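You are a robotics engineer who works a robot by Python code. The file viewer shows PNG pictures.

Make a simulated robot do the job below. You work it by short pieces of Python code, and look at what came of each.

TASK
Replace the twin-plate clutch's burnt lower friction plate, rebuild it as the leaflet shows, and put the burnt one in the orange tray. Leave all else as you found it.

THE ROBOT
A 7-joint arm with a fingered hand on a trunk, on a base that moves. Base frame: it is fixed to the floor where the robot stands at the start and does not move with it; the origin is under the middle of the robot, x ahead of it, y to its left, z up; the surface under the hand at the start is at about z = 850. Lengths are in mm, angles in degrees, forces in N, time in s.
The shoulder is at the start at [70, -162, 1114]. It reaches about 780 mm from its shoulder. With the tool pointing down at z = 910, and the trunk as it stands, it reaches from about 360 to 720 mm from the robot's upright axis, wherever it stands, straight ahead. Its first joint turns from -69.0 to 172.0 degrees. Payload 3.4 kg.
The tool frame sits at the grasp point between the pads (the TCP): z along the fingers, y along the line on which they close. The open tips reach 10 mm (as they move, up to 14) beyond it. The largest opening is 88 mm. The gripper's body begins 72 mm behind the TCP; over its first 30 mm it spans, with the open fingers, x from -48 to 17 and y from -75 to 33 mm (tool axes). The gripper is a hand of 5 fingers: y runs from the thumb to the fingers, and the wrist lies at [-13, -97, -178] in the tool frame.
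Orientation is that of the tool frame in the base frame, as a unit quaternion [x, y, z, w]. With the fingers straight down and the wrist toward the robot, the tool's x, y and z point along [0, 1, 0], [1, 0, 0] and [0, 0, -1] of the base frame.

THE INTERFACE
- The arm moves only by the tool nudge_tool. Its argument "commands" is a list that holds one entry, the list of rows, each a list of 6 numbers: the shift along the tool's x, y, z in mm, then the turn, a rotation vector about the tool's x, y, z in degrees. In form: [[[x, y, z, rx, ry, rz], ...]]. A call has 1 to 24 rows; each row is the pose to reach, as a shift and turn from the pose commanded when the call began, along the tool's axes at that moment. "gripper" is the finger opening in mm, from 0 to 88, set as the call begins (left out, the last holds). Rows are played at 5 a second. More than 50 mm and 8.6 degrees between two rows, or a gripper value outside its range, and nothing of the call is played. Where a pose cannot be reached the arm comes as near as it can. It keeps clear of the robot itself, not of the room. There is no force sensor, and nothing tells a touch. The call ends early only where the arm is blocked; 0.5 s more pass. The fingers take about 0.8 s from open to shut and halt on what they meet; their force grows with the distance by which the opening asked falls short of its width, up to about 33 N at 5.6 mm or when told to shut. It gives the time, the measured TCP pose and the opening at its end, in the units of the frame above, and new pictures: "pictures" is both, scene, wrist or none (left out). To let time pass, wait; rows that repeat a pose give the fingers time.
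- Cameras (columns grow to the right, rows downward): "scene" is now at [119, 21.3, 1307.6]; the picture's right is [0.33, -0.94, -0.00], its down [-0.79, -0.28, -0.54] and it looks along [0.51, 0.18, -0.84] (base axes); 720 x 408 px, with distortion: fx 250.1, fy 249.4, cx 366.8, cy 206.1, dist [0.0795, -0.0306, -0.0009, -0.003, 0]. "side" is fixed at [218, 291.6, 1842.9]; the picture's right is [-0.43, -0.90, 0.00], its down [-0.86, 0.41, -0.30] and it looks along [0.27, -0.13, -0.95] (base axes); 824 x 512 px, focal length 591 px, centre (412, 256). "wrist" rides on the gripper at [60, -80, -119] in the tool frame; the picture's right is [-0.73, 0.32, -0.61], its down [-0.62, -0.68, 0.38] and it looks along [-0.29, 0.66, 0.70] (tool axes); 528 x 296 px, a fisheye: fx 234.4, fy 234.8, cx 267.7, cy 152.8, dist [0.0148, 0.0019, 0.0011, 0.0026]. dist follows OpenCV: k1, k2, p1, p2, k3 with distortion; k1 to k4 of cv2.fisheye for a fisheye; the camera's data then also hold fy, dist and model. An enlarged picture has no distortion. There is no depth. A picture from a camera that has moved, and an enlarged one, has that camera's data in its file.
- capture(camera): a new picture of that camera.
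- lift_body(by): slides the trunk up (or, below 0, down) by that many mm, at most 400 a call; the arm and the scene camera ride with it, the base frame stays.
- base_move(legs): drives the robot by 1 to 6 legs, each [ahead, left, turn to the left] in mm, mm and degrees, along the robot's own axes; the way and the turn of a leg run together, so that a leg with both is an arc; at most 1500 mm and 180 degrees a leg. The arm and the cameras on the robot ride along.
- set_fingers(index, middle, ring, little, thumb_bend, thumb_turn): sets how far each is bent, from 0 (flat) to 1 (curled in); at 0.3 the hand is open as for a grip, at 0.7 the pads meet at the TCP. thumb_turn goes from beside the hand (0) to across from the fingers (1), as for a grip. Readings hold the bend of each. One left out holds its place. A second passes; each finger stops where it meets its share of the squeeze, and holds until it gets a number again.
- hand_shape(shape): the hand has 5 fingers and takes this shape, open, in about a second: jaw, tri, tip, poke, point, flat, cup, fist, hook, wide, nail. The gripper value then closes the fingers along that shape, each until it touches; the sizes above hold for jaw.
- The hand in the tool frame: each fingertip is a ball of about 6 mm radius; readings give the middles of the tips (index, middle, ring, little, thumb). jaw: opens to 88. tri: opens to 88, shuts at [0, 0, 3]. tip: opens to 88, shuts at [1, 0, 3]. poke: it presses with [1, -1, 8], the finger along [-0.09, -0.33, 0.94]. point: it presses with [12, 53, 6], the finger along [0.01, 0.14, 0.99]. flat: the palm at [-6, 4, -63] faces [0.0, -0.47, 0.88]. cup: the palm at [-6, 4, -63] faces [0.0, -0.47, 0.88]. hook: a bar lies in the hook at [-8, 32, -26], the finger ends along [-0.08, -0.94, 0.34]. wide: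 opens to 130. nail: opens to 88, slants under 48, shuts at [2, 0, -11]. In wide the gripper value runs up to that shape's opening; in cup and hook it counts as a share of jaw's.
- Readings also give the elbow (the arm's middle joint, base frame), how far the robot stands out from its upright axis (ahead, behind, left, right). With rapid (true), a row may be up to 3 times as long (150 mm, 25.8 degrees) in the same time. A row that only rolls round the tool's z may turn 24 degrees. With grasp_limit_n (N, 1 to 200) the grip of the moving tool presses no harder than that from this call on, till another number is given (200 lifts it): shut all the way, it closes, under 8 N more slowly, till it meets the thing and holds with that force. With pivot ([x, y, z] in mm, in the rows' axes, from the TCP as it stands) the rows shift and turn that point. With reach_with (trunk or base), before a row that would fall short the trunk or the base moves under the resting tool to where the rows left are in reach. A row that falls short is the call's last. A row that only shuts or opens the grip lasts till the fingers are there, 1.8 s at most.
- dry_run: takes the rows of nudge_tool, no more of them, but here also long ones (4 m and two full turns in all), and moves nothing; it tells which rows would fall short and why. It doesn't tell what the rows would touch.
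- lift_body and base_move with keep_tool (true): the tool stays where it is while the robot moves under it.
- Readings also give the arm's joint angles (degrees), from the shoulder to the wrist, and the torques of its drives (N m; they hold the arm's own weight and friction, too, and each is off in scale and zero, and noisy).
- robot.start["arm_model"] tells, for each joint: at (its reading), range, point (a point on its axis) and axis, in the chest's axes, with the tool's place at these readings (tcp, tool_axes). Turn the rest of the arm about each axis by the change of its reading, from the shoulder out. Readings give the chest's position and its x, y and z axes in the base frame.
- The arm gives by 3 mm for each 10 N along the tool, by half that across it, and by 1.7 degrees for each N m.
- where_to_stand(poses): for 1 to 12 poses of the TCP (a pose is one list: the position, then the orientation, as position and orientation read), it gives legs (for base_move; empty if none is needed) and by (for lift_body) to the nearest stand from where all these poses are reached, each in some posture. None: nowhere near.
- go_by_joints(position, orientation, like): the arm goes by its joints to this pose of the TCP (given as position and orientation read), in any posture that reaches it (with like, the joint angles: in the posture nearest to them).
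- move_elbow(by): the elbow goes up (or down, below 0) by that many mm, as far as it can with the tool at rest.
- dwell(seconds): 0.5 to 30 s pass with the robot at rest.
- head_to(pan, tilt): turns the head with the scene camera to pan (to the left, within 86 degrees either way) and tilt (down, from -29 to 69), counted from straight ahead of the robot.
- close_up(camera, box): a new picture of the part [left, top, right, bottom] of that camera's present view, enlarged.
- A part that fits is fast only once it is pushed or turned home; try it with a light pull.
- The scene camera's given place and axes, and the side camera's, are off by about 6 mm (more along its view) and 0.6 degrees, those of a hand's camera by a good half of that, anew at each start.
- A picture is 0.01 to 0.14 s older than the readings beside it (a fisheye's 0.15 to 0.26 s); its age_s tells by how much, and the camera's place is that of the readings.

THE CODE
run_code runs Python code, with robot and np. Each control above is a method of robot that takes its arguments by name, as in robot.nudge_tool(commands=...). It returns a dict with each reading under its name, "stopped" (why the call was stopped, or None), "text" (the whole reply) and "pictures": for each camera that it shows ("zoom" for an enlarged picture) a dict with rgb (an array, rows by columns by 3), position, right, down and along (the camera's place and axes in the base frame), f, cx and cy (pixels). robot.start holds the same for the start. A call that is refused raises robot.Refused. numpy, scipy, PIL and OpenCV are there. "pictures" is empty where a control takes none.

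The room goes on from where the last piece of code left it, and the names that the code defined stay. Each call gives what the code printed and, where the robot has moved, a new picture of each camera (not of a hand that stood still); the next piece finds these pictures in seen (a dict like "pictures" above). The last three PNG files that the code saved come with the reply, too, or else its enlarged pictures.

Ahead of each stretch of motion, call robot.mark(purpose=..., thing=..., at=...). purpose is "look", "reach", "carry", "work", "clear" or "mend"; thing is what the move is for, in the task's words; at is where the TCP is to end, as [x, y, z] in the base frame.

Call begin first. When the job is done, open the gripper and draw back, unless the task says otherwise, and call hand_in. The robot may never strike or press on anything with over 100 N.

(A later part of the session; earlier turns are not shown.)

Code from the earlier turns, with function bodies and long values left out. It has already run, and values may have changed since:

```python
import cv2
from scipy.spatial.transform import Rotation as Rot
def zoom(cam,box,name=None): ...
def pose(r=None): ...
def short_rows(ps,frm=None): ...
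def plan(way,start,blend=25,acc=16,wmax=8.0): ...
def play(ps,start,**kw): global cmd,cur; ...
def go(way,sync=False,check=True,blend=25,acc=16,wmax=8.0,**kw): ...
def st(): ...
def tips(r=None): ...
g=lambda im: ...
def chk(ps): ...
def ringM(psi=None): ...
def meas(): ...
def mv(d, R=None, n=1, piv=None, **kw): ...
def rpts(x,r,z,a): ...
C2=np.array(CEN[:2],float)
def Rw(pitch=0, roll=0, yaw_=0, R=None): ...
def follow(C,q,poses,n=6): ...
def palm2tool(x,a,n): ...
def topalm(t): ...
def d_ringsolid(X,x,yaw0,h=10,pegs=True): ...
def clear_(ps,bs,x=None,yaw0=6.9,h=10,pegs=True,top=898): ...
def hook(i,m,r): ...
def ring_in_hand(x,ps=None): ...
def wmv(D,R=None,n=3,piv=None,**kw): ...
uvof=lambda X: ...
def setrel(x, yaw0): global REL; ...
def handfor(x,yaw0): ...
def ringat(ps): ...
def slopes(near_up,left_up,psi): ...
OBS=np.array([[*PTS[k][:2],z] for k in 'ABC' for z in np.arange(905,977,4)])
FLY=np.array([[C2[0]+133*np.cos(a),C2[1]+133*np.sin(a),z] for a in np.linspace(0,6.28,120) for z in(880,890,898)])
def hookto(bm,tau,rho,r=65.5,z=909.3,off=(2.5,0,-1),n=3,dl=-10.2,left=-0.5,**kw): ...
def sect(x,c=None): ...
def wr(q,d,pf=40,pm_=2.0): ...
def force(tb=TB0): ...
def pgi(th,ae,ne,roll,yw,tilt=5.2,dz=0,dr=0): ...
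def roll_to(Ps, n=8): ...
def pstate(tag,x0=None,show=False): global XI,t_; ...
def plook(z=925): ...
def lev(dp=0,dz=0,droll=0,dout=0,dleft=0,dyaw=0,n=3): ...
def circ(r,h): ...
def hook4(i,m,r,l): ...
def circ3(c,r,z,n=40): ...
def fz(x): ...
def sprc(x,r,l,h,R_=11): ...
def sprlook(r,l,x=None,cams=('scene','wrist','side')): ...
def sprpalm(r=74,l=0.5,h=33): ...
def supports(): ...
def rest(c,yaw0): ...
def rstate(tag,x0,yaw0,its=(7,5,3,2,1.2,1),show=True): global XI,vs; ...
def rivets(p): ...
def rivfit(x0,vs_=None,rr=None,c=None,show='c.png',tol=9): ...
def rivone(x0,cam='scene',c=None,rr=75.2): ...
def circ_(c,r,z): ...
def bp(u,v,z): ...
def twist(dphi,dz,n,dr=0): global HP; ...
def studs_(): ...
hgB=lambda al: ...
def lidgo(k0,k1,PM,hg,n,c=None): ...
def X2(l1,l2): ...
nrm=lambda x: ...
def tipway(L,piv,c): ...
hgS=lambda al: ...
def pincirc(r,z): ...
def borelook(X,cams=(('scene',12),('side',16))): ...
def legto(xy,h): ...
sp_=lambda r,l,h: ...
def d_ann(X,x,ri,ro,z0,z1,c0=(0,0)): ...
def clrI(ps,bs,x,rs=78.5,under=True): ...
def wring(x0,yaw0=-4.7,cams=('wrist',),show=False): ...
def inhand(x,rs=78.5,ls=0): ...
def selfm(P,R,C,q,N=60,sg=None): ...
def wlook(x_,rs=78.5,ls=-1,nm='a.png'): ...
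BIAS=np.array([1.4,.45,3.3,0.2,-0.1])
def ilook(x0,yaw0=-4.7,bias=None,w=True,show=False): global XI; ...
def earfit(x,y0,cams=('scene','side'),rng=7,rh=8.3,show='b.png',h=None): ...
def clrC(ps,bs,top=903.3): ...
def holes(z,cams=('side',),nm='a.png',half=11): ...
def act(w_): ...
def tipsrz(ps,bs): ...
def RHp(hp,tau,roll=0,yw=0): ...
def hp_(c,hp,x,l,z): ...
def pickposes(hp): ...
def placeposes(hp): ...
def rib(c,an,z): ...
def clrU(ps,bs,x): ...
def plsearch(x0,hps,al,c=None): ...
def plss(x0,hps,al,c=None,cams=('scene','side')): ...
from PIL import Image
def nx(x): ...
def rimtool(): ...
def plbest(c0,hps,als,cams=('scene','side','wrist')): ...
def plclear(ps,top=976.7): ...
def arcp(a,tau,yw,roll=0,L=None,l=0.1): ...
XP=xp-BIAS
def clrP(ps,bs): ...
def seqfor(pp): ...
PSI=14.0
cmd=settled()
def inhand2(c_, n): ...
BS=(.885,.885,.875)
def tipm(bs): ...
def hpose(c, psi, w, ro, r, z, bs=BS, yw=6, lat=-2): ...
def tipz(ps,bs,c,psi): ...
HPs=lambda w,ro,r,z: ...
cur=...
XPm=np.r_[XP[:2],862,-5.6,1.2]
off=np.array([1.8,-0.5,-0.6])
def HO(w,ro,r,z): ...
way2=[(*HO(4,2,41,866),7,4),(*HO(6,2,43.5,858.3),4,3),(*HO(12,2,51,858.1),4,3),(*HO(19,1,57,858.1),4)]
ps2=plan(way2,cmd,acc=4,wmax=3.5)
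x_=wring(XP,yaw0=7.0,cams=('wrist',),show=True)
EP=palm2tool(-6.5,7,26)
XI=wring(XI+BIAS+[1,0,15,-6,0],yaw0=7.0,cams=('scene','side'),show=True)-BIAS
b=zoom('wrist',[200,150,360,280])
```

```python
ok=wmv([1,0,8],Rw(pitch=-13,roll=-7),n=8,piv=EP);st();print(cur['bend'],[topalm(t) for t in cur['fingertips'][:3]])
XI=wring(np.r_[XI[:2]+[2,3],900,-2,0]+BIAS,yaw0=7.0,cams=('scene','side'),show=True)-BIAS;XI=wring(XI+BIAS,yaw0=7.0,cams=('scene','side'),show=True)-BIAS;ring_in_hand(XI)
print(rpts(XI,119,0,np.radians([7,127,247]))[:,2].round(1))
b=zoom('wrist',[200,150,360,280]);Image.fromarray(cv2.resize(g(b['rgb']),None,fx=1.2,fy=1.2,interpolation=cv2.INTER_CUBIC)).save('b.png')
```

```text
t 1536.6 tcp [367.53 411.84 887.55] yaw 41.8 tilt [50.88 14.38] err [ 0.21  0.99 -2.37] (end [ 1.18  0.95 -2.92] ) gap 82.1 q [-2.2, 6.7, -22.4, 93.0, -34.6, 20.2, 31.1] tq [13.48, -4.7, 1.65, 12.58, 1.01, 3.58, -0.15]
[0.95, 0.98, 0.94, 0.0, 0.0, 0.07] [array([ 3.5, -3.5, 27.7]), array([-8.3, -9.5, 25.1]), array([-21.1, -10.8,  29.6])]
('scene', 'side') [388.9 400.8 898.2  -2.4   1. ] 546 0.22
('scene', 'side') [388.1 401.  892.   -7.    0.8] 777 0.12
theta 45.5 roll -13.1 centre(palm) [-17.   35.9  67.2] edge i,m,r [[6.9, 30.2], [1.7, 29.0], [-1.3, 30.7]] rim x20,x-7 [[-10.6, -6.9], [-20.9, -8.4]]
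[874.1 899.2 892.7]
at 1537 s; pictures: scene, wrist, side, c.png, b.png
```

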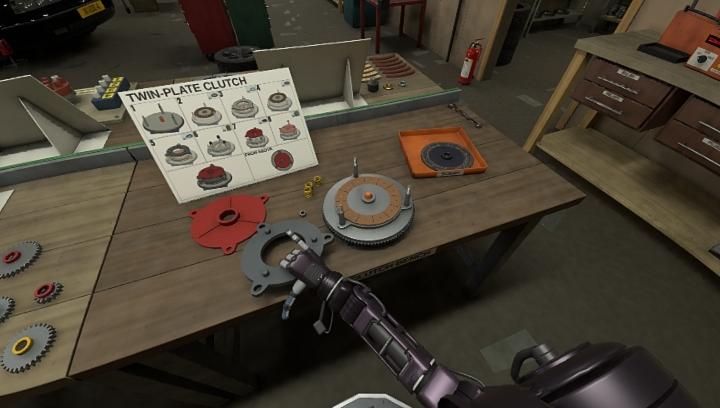

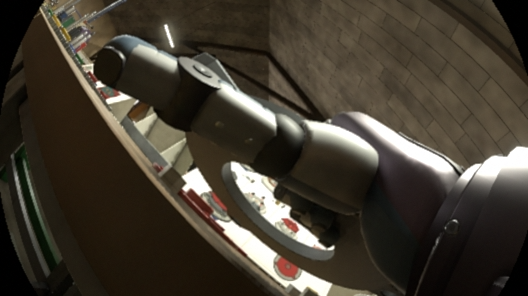

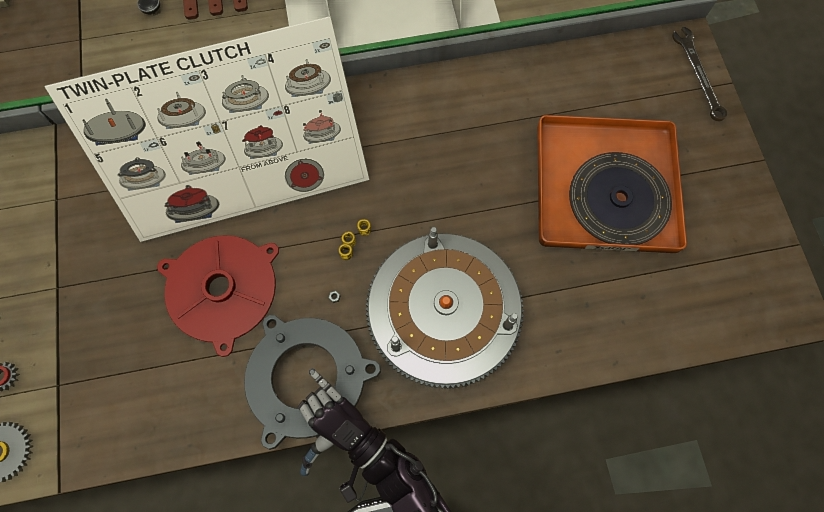

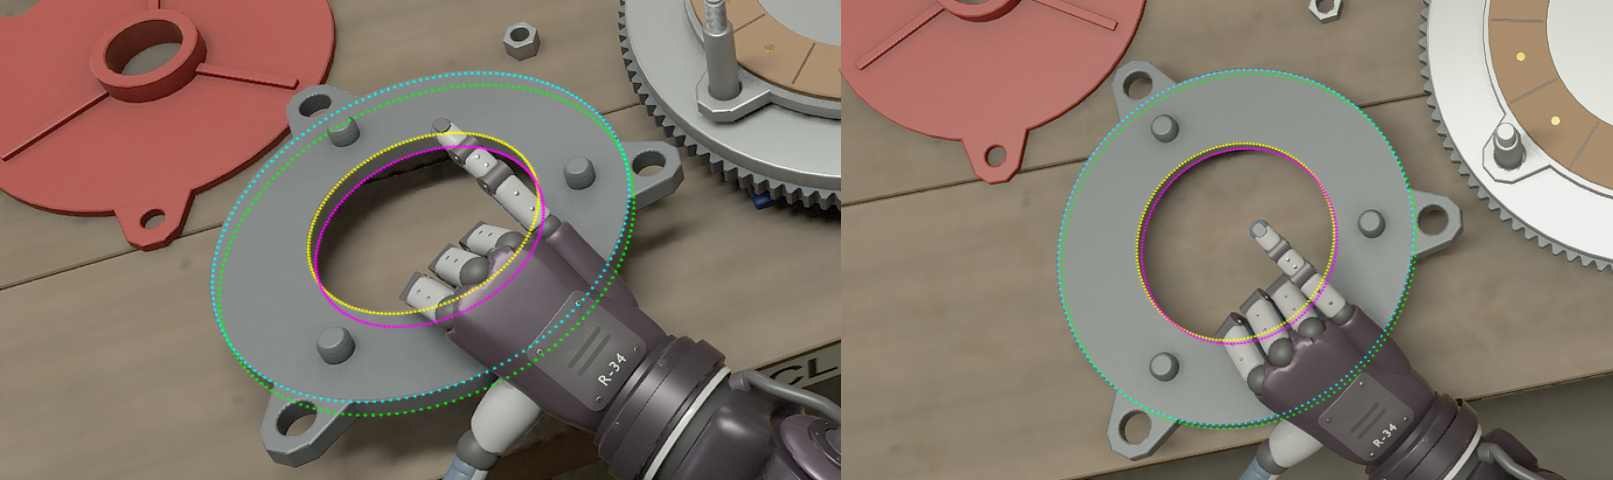

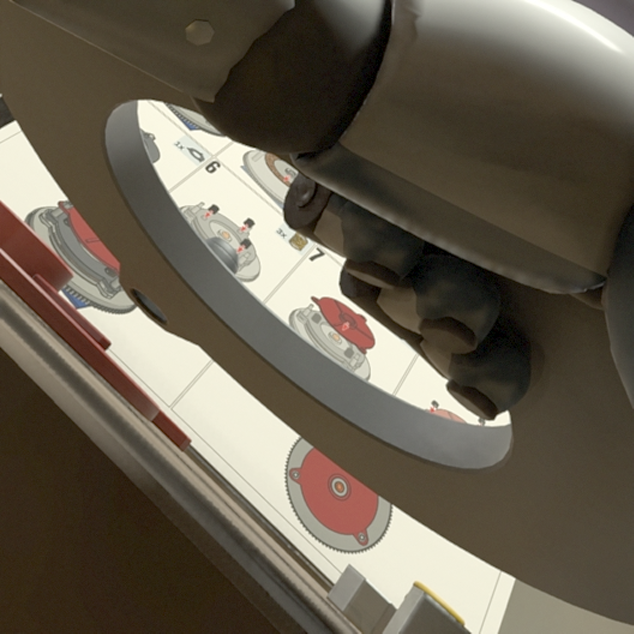

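```python
YE=earfit(XI+BIAS,9,rng=9);print(YE)
setrel(XI,YE);dm=(meas()[0]-cmd[0],meas()[1]@cmd[1].T)
act=lambda ps:(ps[0]+dm[0],dm[1]@ps[1])
pc=PSI+(-14.7-YE);print(pc,np.degrees(Rot.from_matrix(dm[1]).as_rotvec()).round(1))
for z,t in[(985,0),(967,0),(950,2),(940,3.5),(933,4)]:
    ps=handfor(np.r_[C2,z,slopes(t,0,pc)],-14.7);print(z,t,clrP(act(ps),(.95,.98,.94)),short_rows([ps],cmd)[0])
    print('    cam',(act(ps)[0]+act(ps)[1]@[60,-80,-119]).round(0),uvof(act(ps)[0]+act(ps)[1]@[60,-80,-119]),'wrist',(act(ps)[0]+act(ps)[1]@[-13,-97,-178]).round(0),uvof(act(ps)[0]+act(ps)[1]@[-13,-97,-178]))
print(cur['elbow'],uvof(cur['elbow']))
```

```text
[('scene', 0, 0.66, 9.6, 106.4), ('scene', 1, 0.75, 9.45, 105.4), ('scene', 2, 0.68, 9.6, 104.4), ('side', 0, 0.71, 9.75, 104.4), ('side', 1, 0.75, 9.75, 105.4), ('side', 2, 0.79, 9.6, 104.4)]
9.6
-10.299999999999997 [0.  1.2 0.2]
985 0 {'fly:cam': 23.1, 'int:thumb': 43.8, 'plate:thumb': 41.9, 'hub:i1': 57.7, 'pin:i1': 54.3, 'stud:thumb': 44.3, 'bench:cam': 44.8} []
    cam [250. 229. 925.] (282.8, 187.2) wrist [182. 165. 943.] (203.8, 136.8)
967 0 {'fly:cam': 18.2, 'int:thumb': 29.4, 'plate:thumb': 27.5, 'hub:i1': 42.3, 'pin:i1': 41.9, 'stud:thumb': 44.3, 'bench:cam': 26.8} []
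    cam [250. 229. 907.] (282.8, 187.2) wrist [182. 165. 925.] (203.8, 136.8)
950 2 {'fly:thumb': 8.2, 'int:meta': 18.9, 'plate:meta': 17.2, 'hub:i1': 31.1, 'pin:r1': 33.9, 'stud:thumb': 45.3, 'bench:cam': 15.7} []
    cam [248. 230. 896.] (282.7, 185.3) wrist [181. 165. 915.] (203.7, 135.5)
940 3.5 {'fly:thumb': 2.9, 'int:meta': 13.1, 'plate:meta': 12.7, 'hub:i1': 26.2, 'pin:r1': 28.8, 'stud:thumb': 45.9, 'bench:cam': 10.3} []
    cam [247. 230. 890.] (282.6, 184.0) wrist [180. 165. 911.] (203.7, 134.7)
933 4 {'fly:thumb': -2.4, 'int:meta': 9.0, 'plate:i2': 7.0, 'hub:r1': 22.6, 'pin:r0': 25.2, 'stud:thumb': 46.1, 'bench:cam': 4.9} []
    cam [246. 230. 884.] (282.6, 183.6) wrist [180. 165. 906.] (203.7, 134.5)
[-77.9, 292.0, 907.4] (264.5, -145.9)
at 1537 s; pictures: scene, wrist, side, b.png
```

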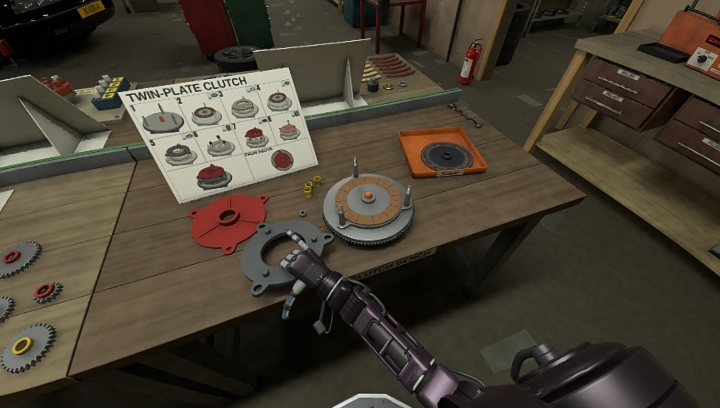

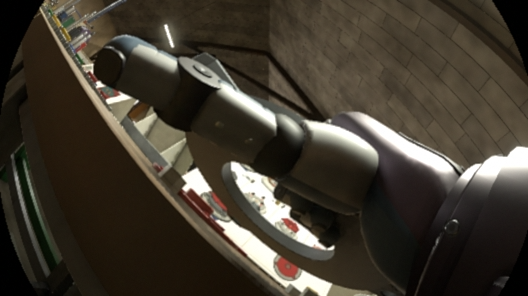

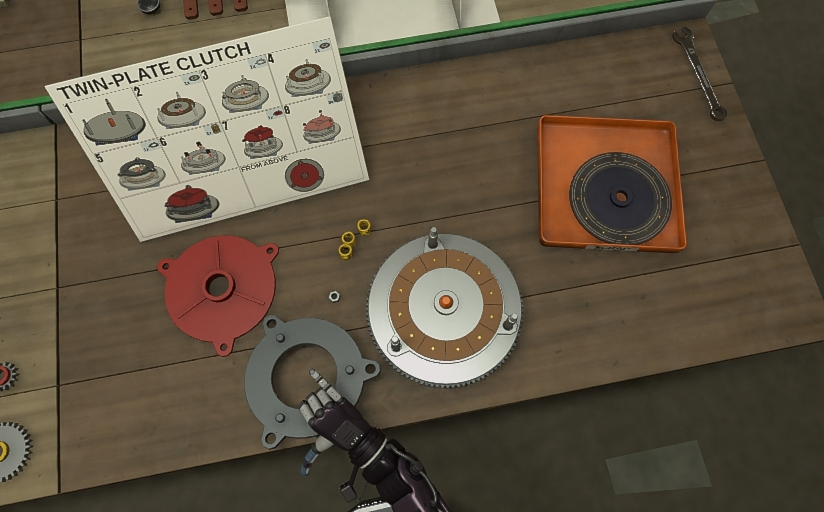

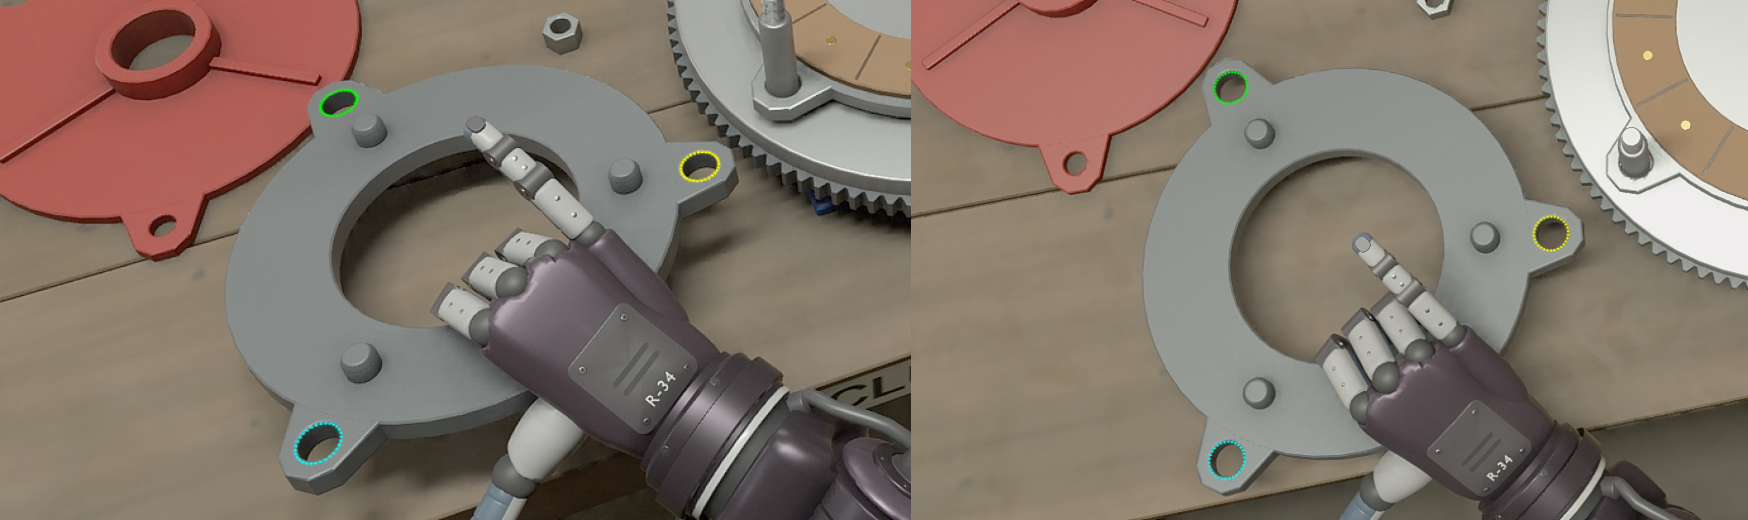

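```python
wA=handfor(np.r_[XI[:2]+[0,-2],1006,slopes(4,0,PSI)],YE-2)
wB=handfor(np.r_[C2+[0,12],1008,slopes(2,0,pc)],-14.2)
wC=handfor(np.r_[C2,990,slopes(0.5,0,pc)],-14.7)
ps=plan([(wA[0],wA[1],15,28),(wB[0],wB[1],20,10),(wC[0],wC[1],7)],cmd,acc=3,wmax=2.5);print(len(ps),chk(ps[::2]+[ps[-1]]))
mn={}
for p_ in ps:
    x,y=ringat(p_);o=clrP(act(p_),(.95,.98,.94));o['ring-stud']=(d_ringsolid(OBS,x,y)-7).min();o['ring-fly']=d_ringsolid(FLY,x,y).min()
    for k,v in o.items(): mn[k]=min(mn.get(k,1e9),round(float(v),1))
print(mn)
C=(np.array(cur['chest position']),np.array(cur['chest axes']).T)
for o in follow(C,np.array(cur['joint angles']),[cmd,wA,wB,wC]): print(o)
```

```text
28 ok
{'fly:palm': 78.5, 'int:palm': 58.9, 'plate:palm': 57.4, 'hub:palm': 185.8, 'pin:palm': 192.3, 'stud:palm': 110.4, 'bench:palm': 21.8, 'ring-stud': 9.1, 'ring-fly': 10.8, 'bench:cam': 51.2, 'stud:r2': 106.3, 'stud:r1': 29.6, 'hub:r1': 86.0, 'pin:r1': 78.1, 'stud:i1': 24.3, 'fly:cam': 26.8, 'stud:thumb': 44.6, 'hub:i1': 62.5, 'pin:i1': 58.5, 'int:thumb': 48.7, 'plate:thumb': 46.9}
(29, array([  3.,  15., -29., 115.,   6.,  -2.,  -4.]), array([-57., 244., 916.]))
(28, array([  1.,  24.,  -5., 107.,  11.,   5.,  -0.]), array([-78., 194., 932.]))
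(37, array([  1.,  25.,  -7., 102.,  18.,  12.,  -7.]), array([-79., 188., 935.]))
at 1537 s; pictures: scene, wrist, side
```

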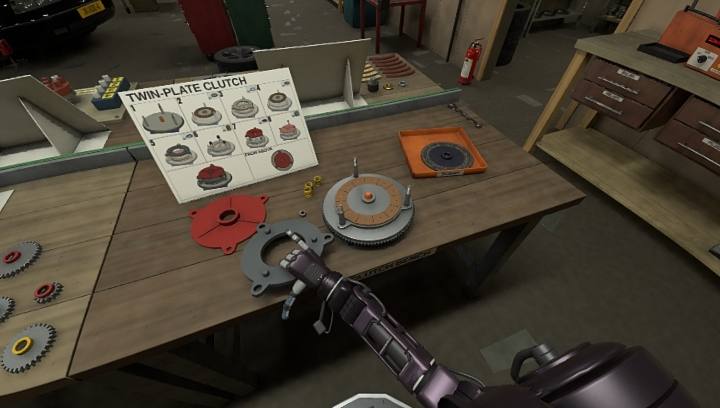

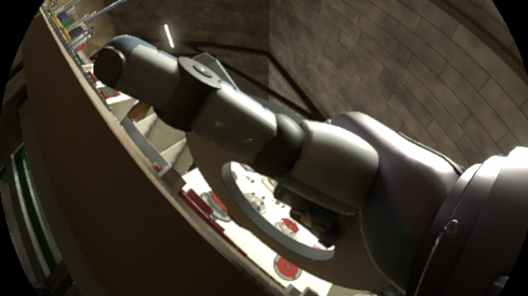

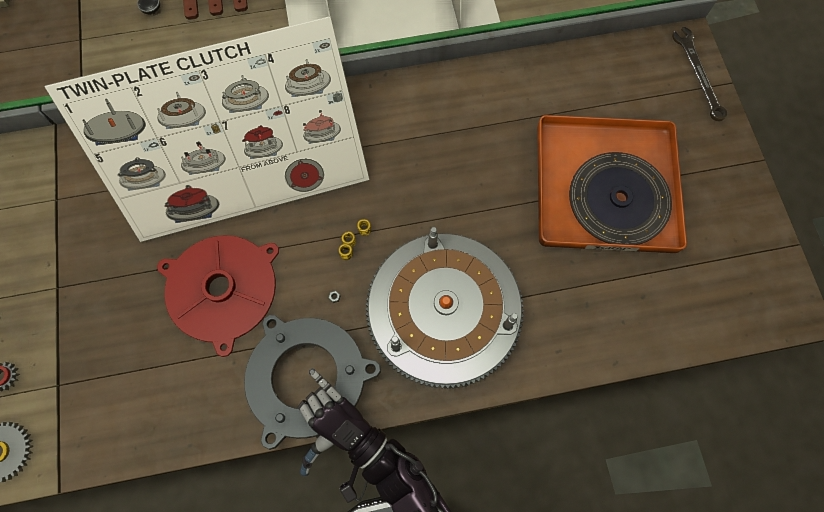

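```python
wA=handfor(np.r_[XI[:2]+[0,0],1008,slopes(4,0,PSI)],YE-2)
wB=handfor(np.r_[C2+[0,14],1011,slopes(2,0,pc)],-14.0)
wC=handfor(np.r_[C2,1002,slopes(0.5,0,pc)],-14.7)
ps=plan([(wA[0],wA[1],14,28),(wB[0],wB[1],19,10),(wC[0],wC[1],7)],cmd,acc=3,wmax=2.5)
ok=play(ps,cmd);st();print(cur['bend'],[topalm(t) for t in cur['fingertips'][:3]])
PSI=pc;x0,y0=ringat(cmd)
XI=wring(x0,yaw0=y0,cams=('scene','side'));XI=wring(XI,yaw0=y0,cams=('scene','side'),show=True);ring_in_hand(XI)
YE=earfit(XI,y0);print(YE,XI,x0)
```

```text
t 1543.8 tcp [ 380.66  165.41 1000.97] yaw 33.9 tilt [54.48 -9.12] err [-0.06 -1.68  0.21] (end [ 0.58 -1.09  0.34] ) gap 82.4 q [0.6, 19.2, -0.3, 104.4, -28.3, 9.9, 35.7] tq [15.53, 4.3, 5.54, 11.73, 0.58, 3.06, -0.19]
[0.94, 0.98, 0.93, 0.0, 0.0, 0.09] [array([ 3.5, -3.5, 27.7]), array([-8.3, -9.5, 25.1]), array([-21.1, -10.8,  29.6])]
('scene', 'side') [ 394.4  148.6 1006.3   -0.6   -1.4] 749 0.21
('scene', 'side') [ 394.5  148.6 1006.2   -0.6   -1.4] 761 0.22
theta 46.5 roll -12.2 centre(palm) [-16.5  37.6  67.4] edge i,m,r [[8.8, 30.0], [3.9, 28.7], [1.0, 30.3]] rim x20,x-7 [[-8.4, -7.3], [-18.1, -9.0]]
[('scene', 0, 0.76, -14.5, 106.4), ('scene', 1, 0.77, -14.2, 104.4), ('scene', 2, 0.73, -14.5, 105.4), ('side', 0, 0.67, -14.05, 104.4), ('side', 1, 0.68, -13.9, 104.4), ('side', 2, 0.73, -14.5, 104.4)]
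-14.35 [ 394.47  148.56 1006.17   -0.6    -1.39] [ 394.14  149.73 1002.     -0.49    0.09]
at 1544 s; pictures: scene, wrist, side, c.png, b.png
```

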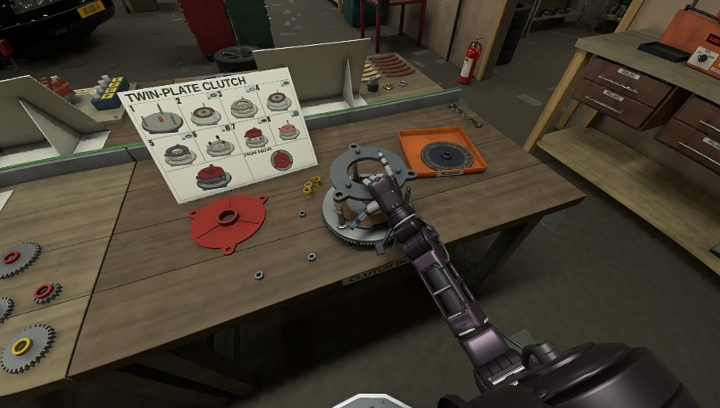

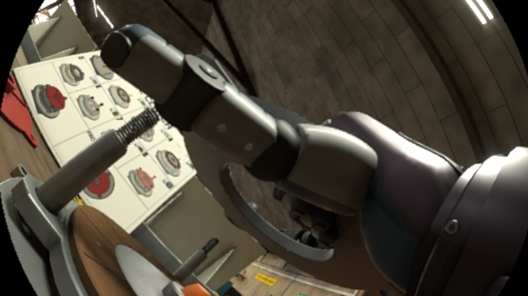

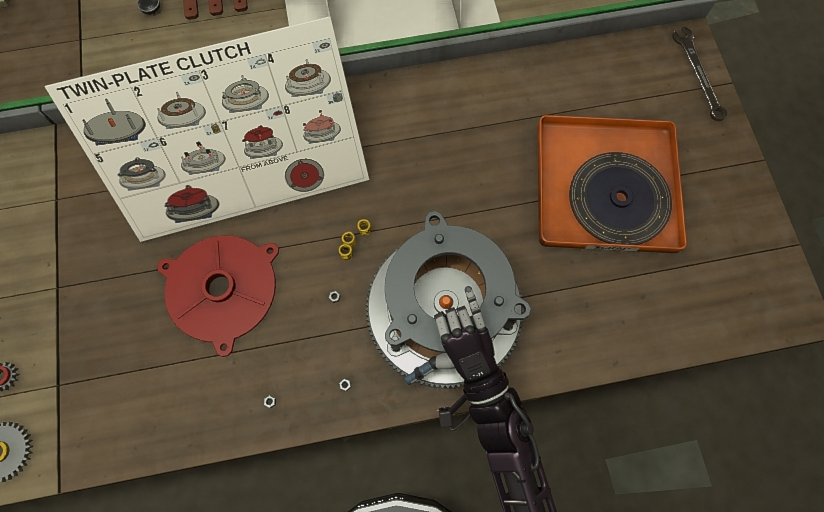

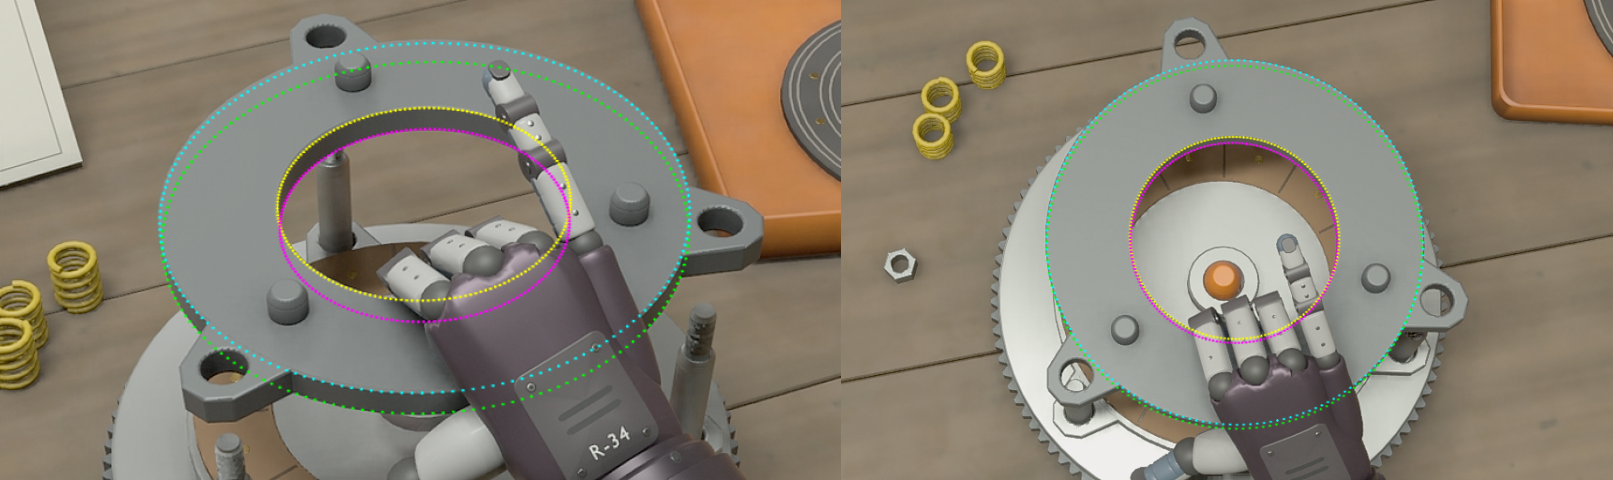

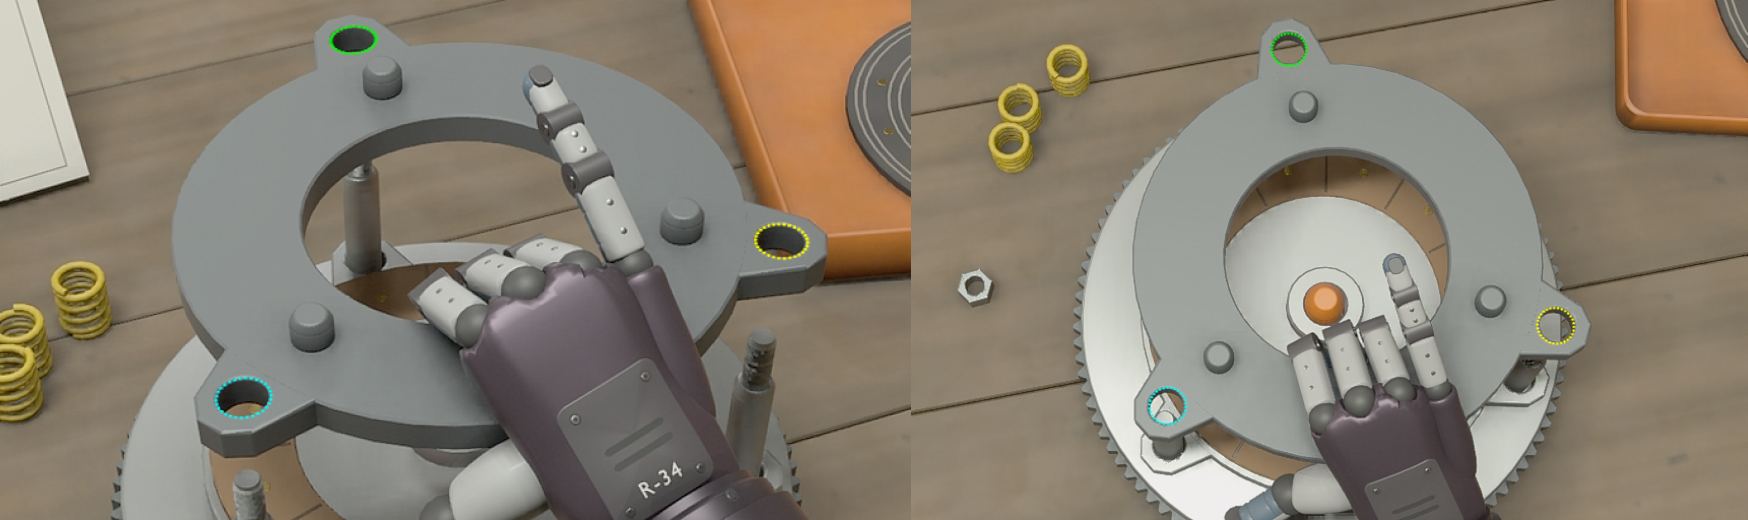

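```python
setrel(XI,YE);dm=(meas()[0]-cmd[0],meas()[1]@cmd[1].T)
w1=handfor(np.r_[C2,992,slopes(0.5,0,pc)],-14.7);w2=handfor(np.r_[C2,966,slopes(0.5,0,pc)],-14.7)
ok=go([(w1[0],w1[1],7,2),(w2[0],w2[1],6)],acc=3)
x0,y0=ringat(cmd);XI=wring(x0,yaw0=y0,cams=('scene','side'));YE=earfit(XI,y0,show=None);ring_in_hand(XI)
holes(XI[2]+10,('side','scene'))
```

```text
t 1545.7 tcp [380.56 169.05 959.83] yaw 30.1 tilt [54.42 -9.18] err [ 0.03  0.56 -1.21] (end [-1.23 -0.79 -0.85] ) gap 82.4 q [0.0, 12.1, 3.9, 97.0, -32.9, 18.9, 35.4] tq [14.92, 3.62, 3.35, 12.97, 0.99, 3.08, -0.17]
('scene', 'side') [394.3 150.3 964.7  -0.3   0.6] 770 0.22
[('scene', 0, 0.65, -14.95, 106.4), ('scene', 1, 0.77, -14.95, 105.4), ('scene', 2, 0.67, -14.35, 104.4), ('side', 0, 0.73, -14.65, 104.4), ('side', 1, 0.67, -14.65, 105.4), ('side', 2, 0.69, -14.95, 105.4)]
theta 46.3 roll -12.7 centre(palm) [-17.   38.3  68.4] edge i,m,r [[9.8, 31.0], [4.6, 29.7], [1.6, 31.3]] rim x20,x-7 [[-7.4, -6.4], [-17.4, -8.0]]
at 1546 s; pictures: scene, wrist, side, a.png
```

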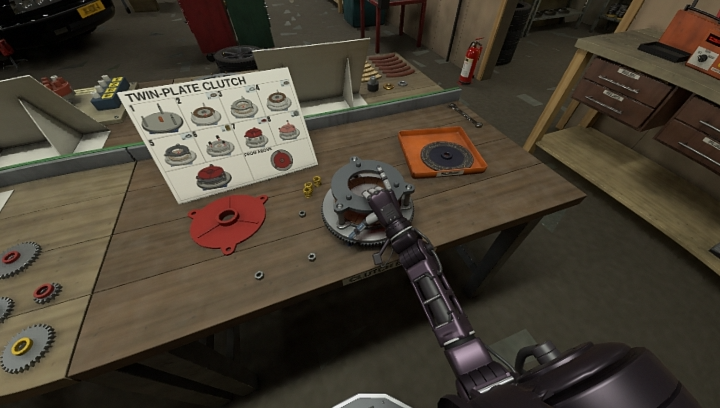

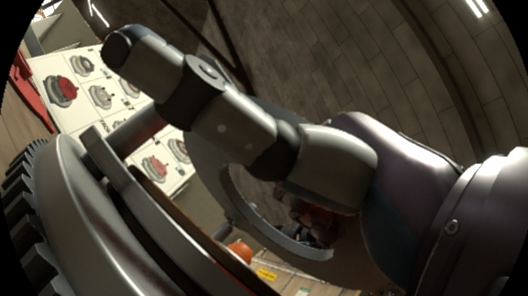

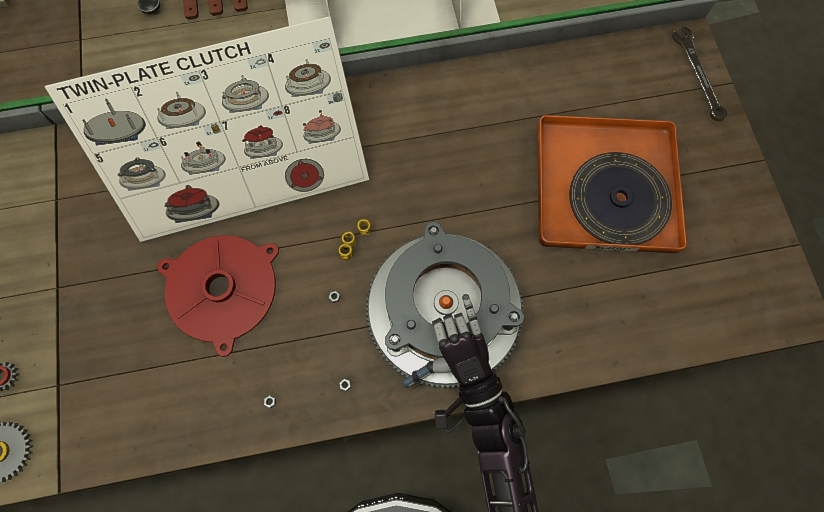

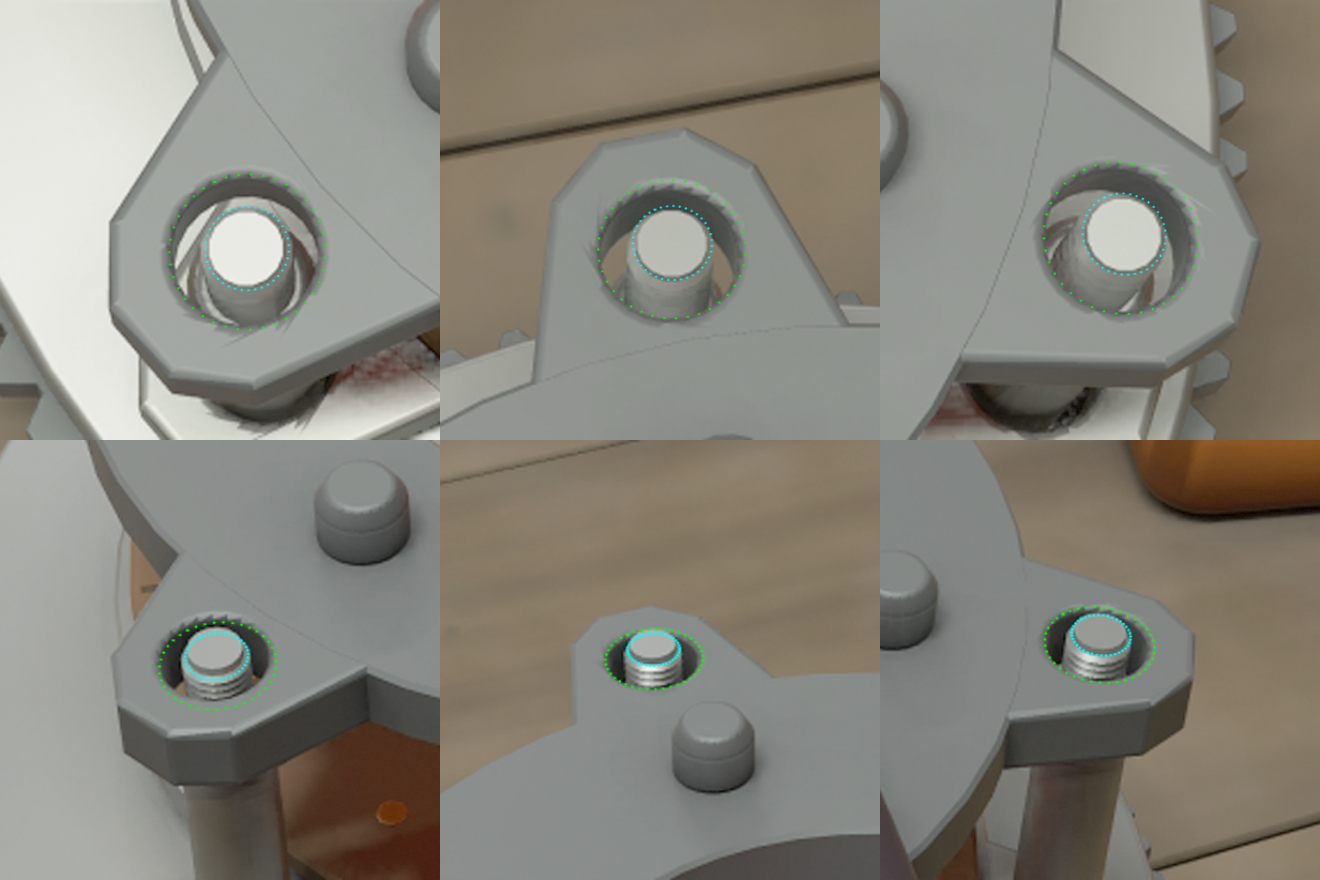

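```python
setrel(XI,-14.7);dm=(meas()[0]-cmd[0],meas()[1]@cmd[1].T)
w1=handfor(np.r_[C2+[0.1,0.1],958,slopes(0.8,0,pc)],-14.7);w2=handfor(np.r_[C2+[0.1,0.1],946.5,slopes(2.5,0.3,pc)],-14.7)
print(clrP(act(w2),(.94,.98,.93)))
ok=go([(w1[0],w1[1],3,2),(w2[0],w2[1],3.5)],acc=3,wmax=2)
x0,y0=ringat(cmd);XI=wring(x0,yaw0=y0,cams=('scene','side'));ring_in_hand(XI);print(cur['bend'],clrP(meas(),cur['bend'][:3]))
print(rpts(XI,105.4,0,np.radians([105.3,-14.7,225.3]))[:,2].round(1))
holes(XI[2]+10,('side','scene'))
```

```text
{'fly:thumb': 6.4, 'int:meta': 16.5, 'plate:meta': 15.6, 'hub:i1': 28.9, 'pin:r1': 32.2, 'stud:thumb': 45.8, 'bench:cam': 11.6}
t 1547.4 tcp [381.13 166.44 944.36] yaw 27.6 tilt [53.96 -9.29] err [ 0.79 -1.6   0.95] (end [ 1.16 -0.94  1.38] ) gap 82.4 q [0.0, 11.8, 3.8, 94.7, -32.9, 19.7, 34.8] tq [14.84, 3.13, 3.98, 12.27, 0.99, 2.82, -0.21]
('scene', 'side') [394.6 149.8 948.4  -2.2   0.2] 751 0.2
theta 46.6 roll -12.2 centre(palm) [-15.9  37.2  67.6] edge i,m,r [[8.1, 30.0], [3.3, 28.8], [0.6, 30.5]] rim x20,x-7 [[-9.0, -7.3], [-18.5, -8.9]]
[0.94, 0.98, 0.93, 0.0, 0.0, 0.1] {'fly:thumb': 6.4, 'int:meta': 16.6, 'plate:meta': 15.1, 'hub:i1': 28.5, 'pin:r1': 31.9, 'stud:thumb': 43.9, 'bench:cam': 12.4}
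[949.9 944.4 950.9]
at 1547 s; pictures: scene, wrist, side, a.png
```

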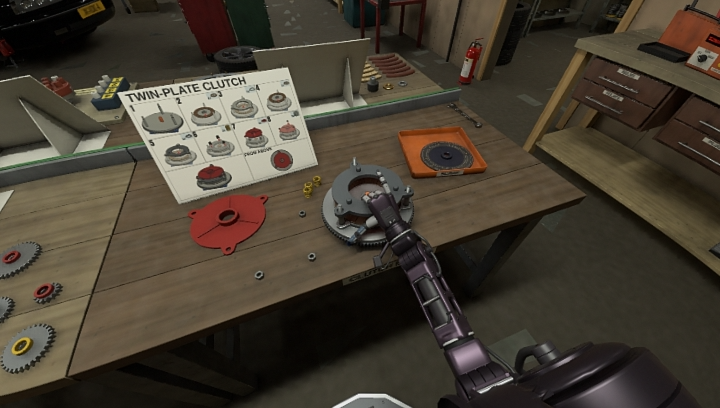

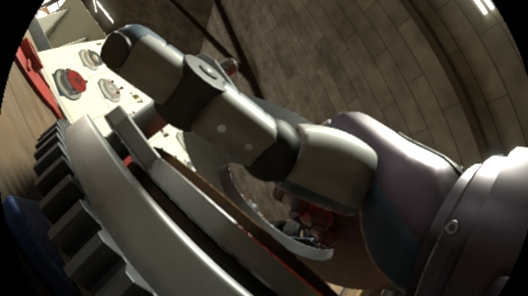

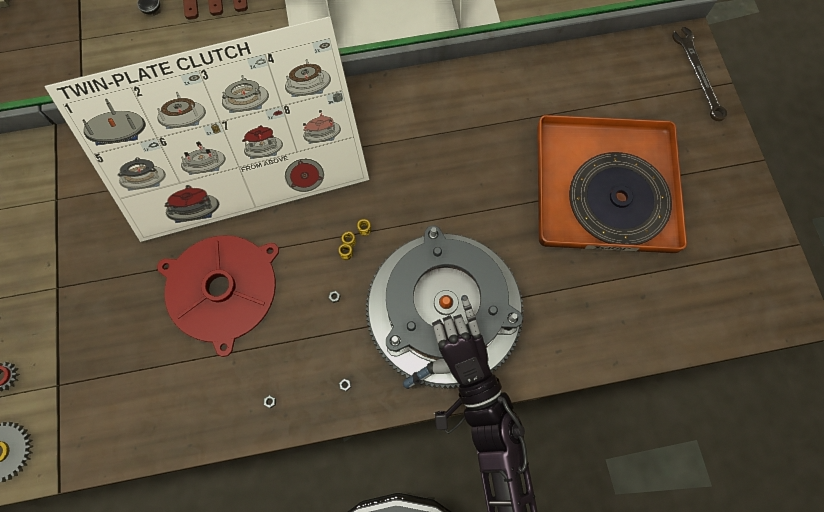

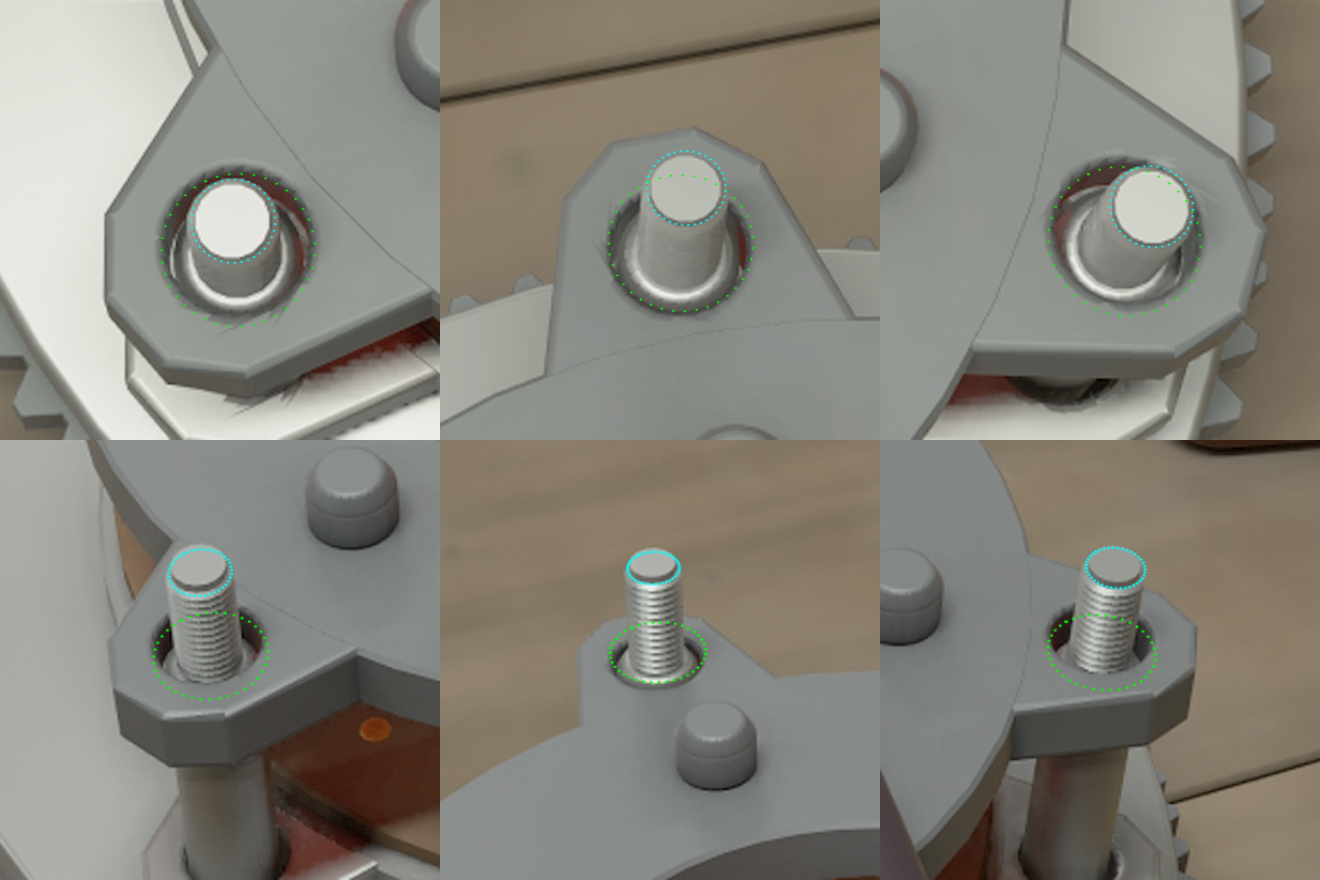

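```python
EP=palm2tool(-6.5,3.5,29)
def rst(x0):
    global XI
    XI=wring(x0,yaw0=-14.7,cams=('scene','side'));XI=wring(XI,yaw0=-14.7,cams=('scene','side'));ring_in_hand(XI)
    print(cur['bend'],clrP(meas(),cur['bend'][:3]),((meas()[0]-cmd[0])@ringM()).round(1),cur['joint torques'])
    print('ears C,A,B',rpts(XI,105.4,0,np.radians([105.3,-14.7,225.3]))[:,2].round(1),'far rim, near edge',rpts(XI,91.5,0,np.radians([PSI]))[0,2].round(1),rpts(XI,52.3,0,np.radians([PSI+180]))[0,2].round(1))
    t_=tips();print('tips r,z',np.c_[np.hypot(*(t_[:3,:2]-C2).T),t_[:3,2]].round(1).tolist())
ok=mv([0,0,-8],Rw(pitch=7,roll=1.5),n=7,piv=EP)
rst(np.r_[C2,937,slopes(6,0,pc)])
```

```text
('scene', 'side') [393.6 150.4 940.   -5.5   1.8] 727 0.18
('scene', 'side') [393.7 150.3 939.7  -5.5   1.8] 716 0.2
theta 43.4 roll -11.7 centre(palm) [-17.   40.6  64.8] edge i,m,r [[10.0, 29.2], [4.9, 28.0], [2.2, 29.6]] rim x20,x-7 [[-9.3, -7.0], [-19.0, -8.5]]
[0.94, 0.98, 0.93, 0.0, 0.0, 0.03] {'fly:thumb': 10.3, 'int:i2': 17.2, 'plate:i2': 12.4, 'hub:r1': 25.6, 'pin:r1': 28.2, 'stud:thumb': 48.4, 'bench:cam': 21.1} [ 0.2 -0.8  2.3] [10.71, 2.82, 3.19, 8.86, 0.52, 1.95, 0.0]
ears C,A,B [945.5 929.2 944.4] far rim, near edge 930.7 944.9
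tips r,z [[61.2, 939.8], [64.9, 940.6], [63.1, 937.5]]
at 1549 s; pictures: scene, wrist, side, 6872_zoom.png, 6874_zoom.png, 6876_zoom.png
```

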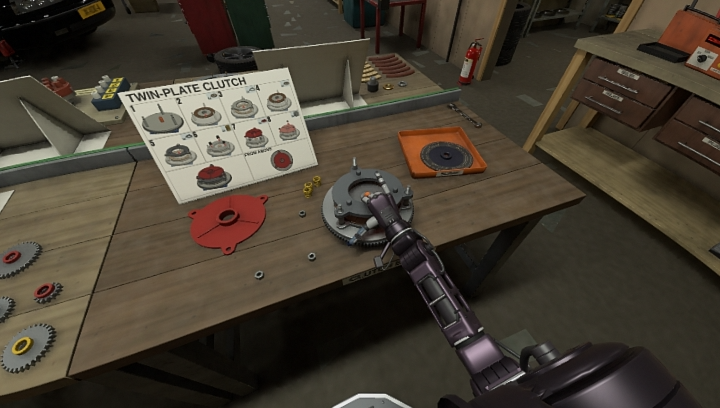

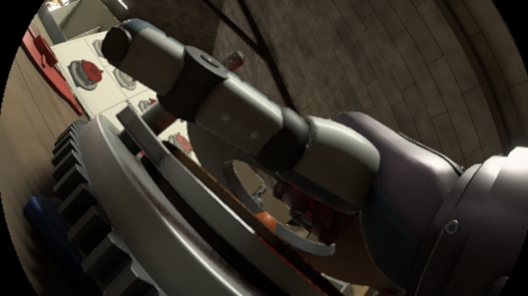

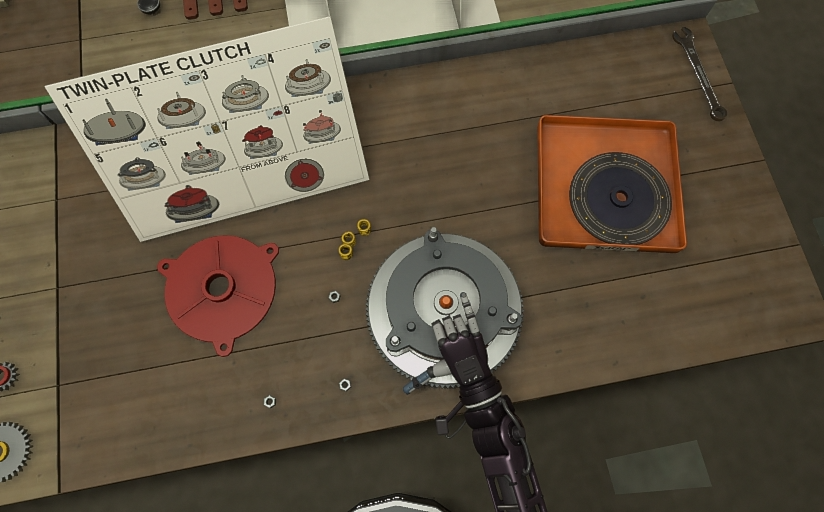

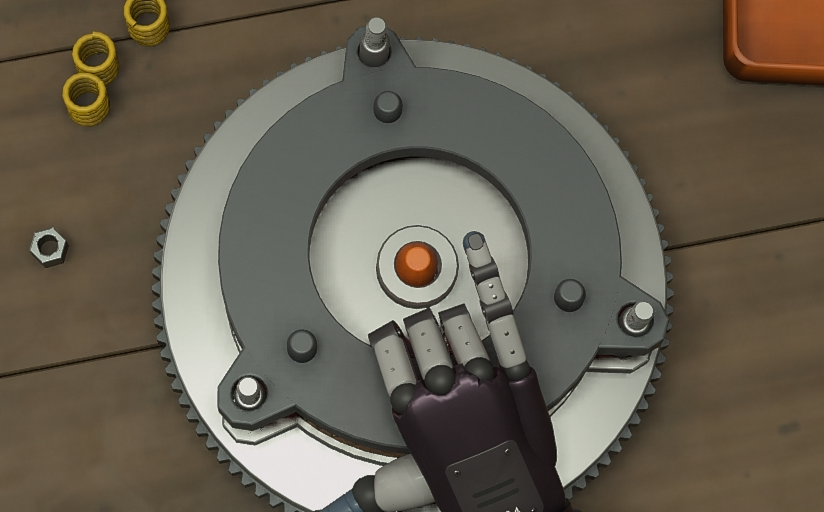

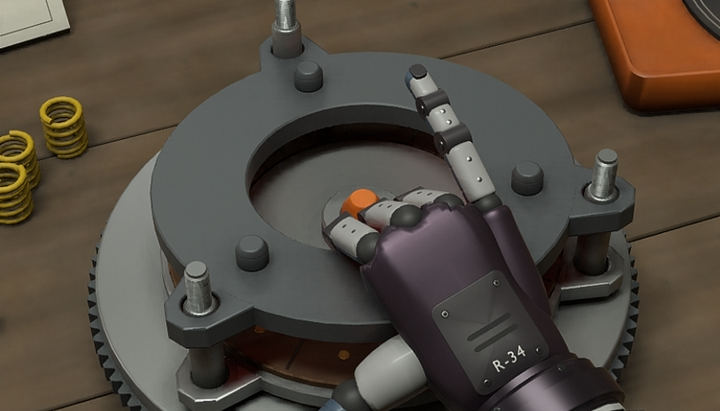

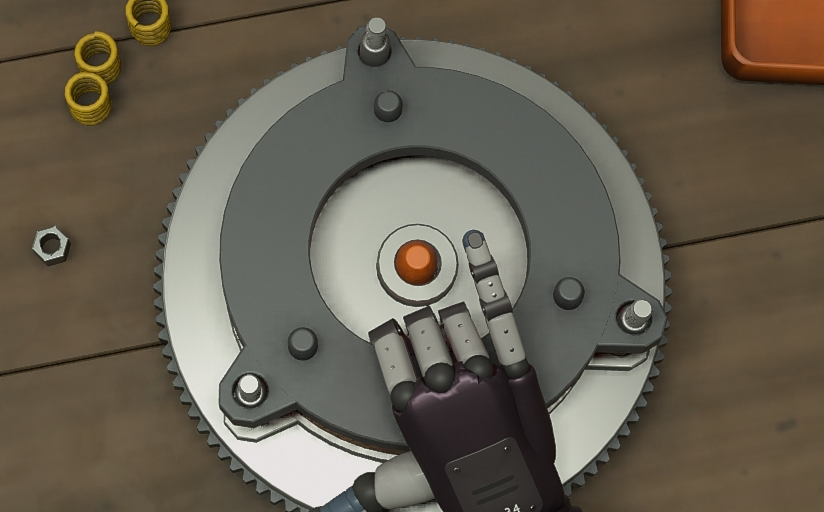

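```python
ok=mv([0,0,-11.5],Rw(pitch=4,roll=2),n=8,piv=EP)
rst(np.r_[C2,929,slopes(5,0,pc)])
b=zoom('wrist',[200,150,360,280]);Image.fromarray(cv2.resize(g(b['rgb']),None,fx=1.2,fy=1.2,interpolation=cv2.INTER_CUBIC)).save('b.png')
```

```text
('scene', 'side') [393.7 150.8 929.6  -5.1   3.4] 716 0.19
('scene', 'side') [393.7 150.8 929.6  -5.1   3.4] 724 0.19
theta 39.4 roll -10.9 centre(palm) [-17.7  44.5  60.6] edge i,m,r [[11.4, 27.6], [6.4, 26.6], [3.7, 28.0]] rim x20,x-7 [[-10.6, -7.1], [-20.1, -8.3]]
[0.94, 0.98, 0.94, 0.0, 0.0, 0.07] {'fly:thumb': 6.5, 'int:i2': 6.0, 'plate:i2': 1.2, 'hub:r1': 18.8, 'pin:r0': 20.3, 'stud:thumb': 49.6, 'bench:cam': 20.3} [ 0.6 -0.8  1.9] [10.07, 3.52, 4.8, 7.63, 0.29, 1.4, 0.04]
ears C,A,B [938.1 919.1 931.7] far rim, near edge 920.7 934.7
tips r,z [[60.5, 928.6], [63.6, 929.3], [63.5, 925.7]]
at 1551 s; pictures: scene, wrist, side, b.png
```

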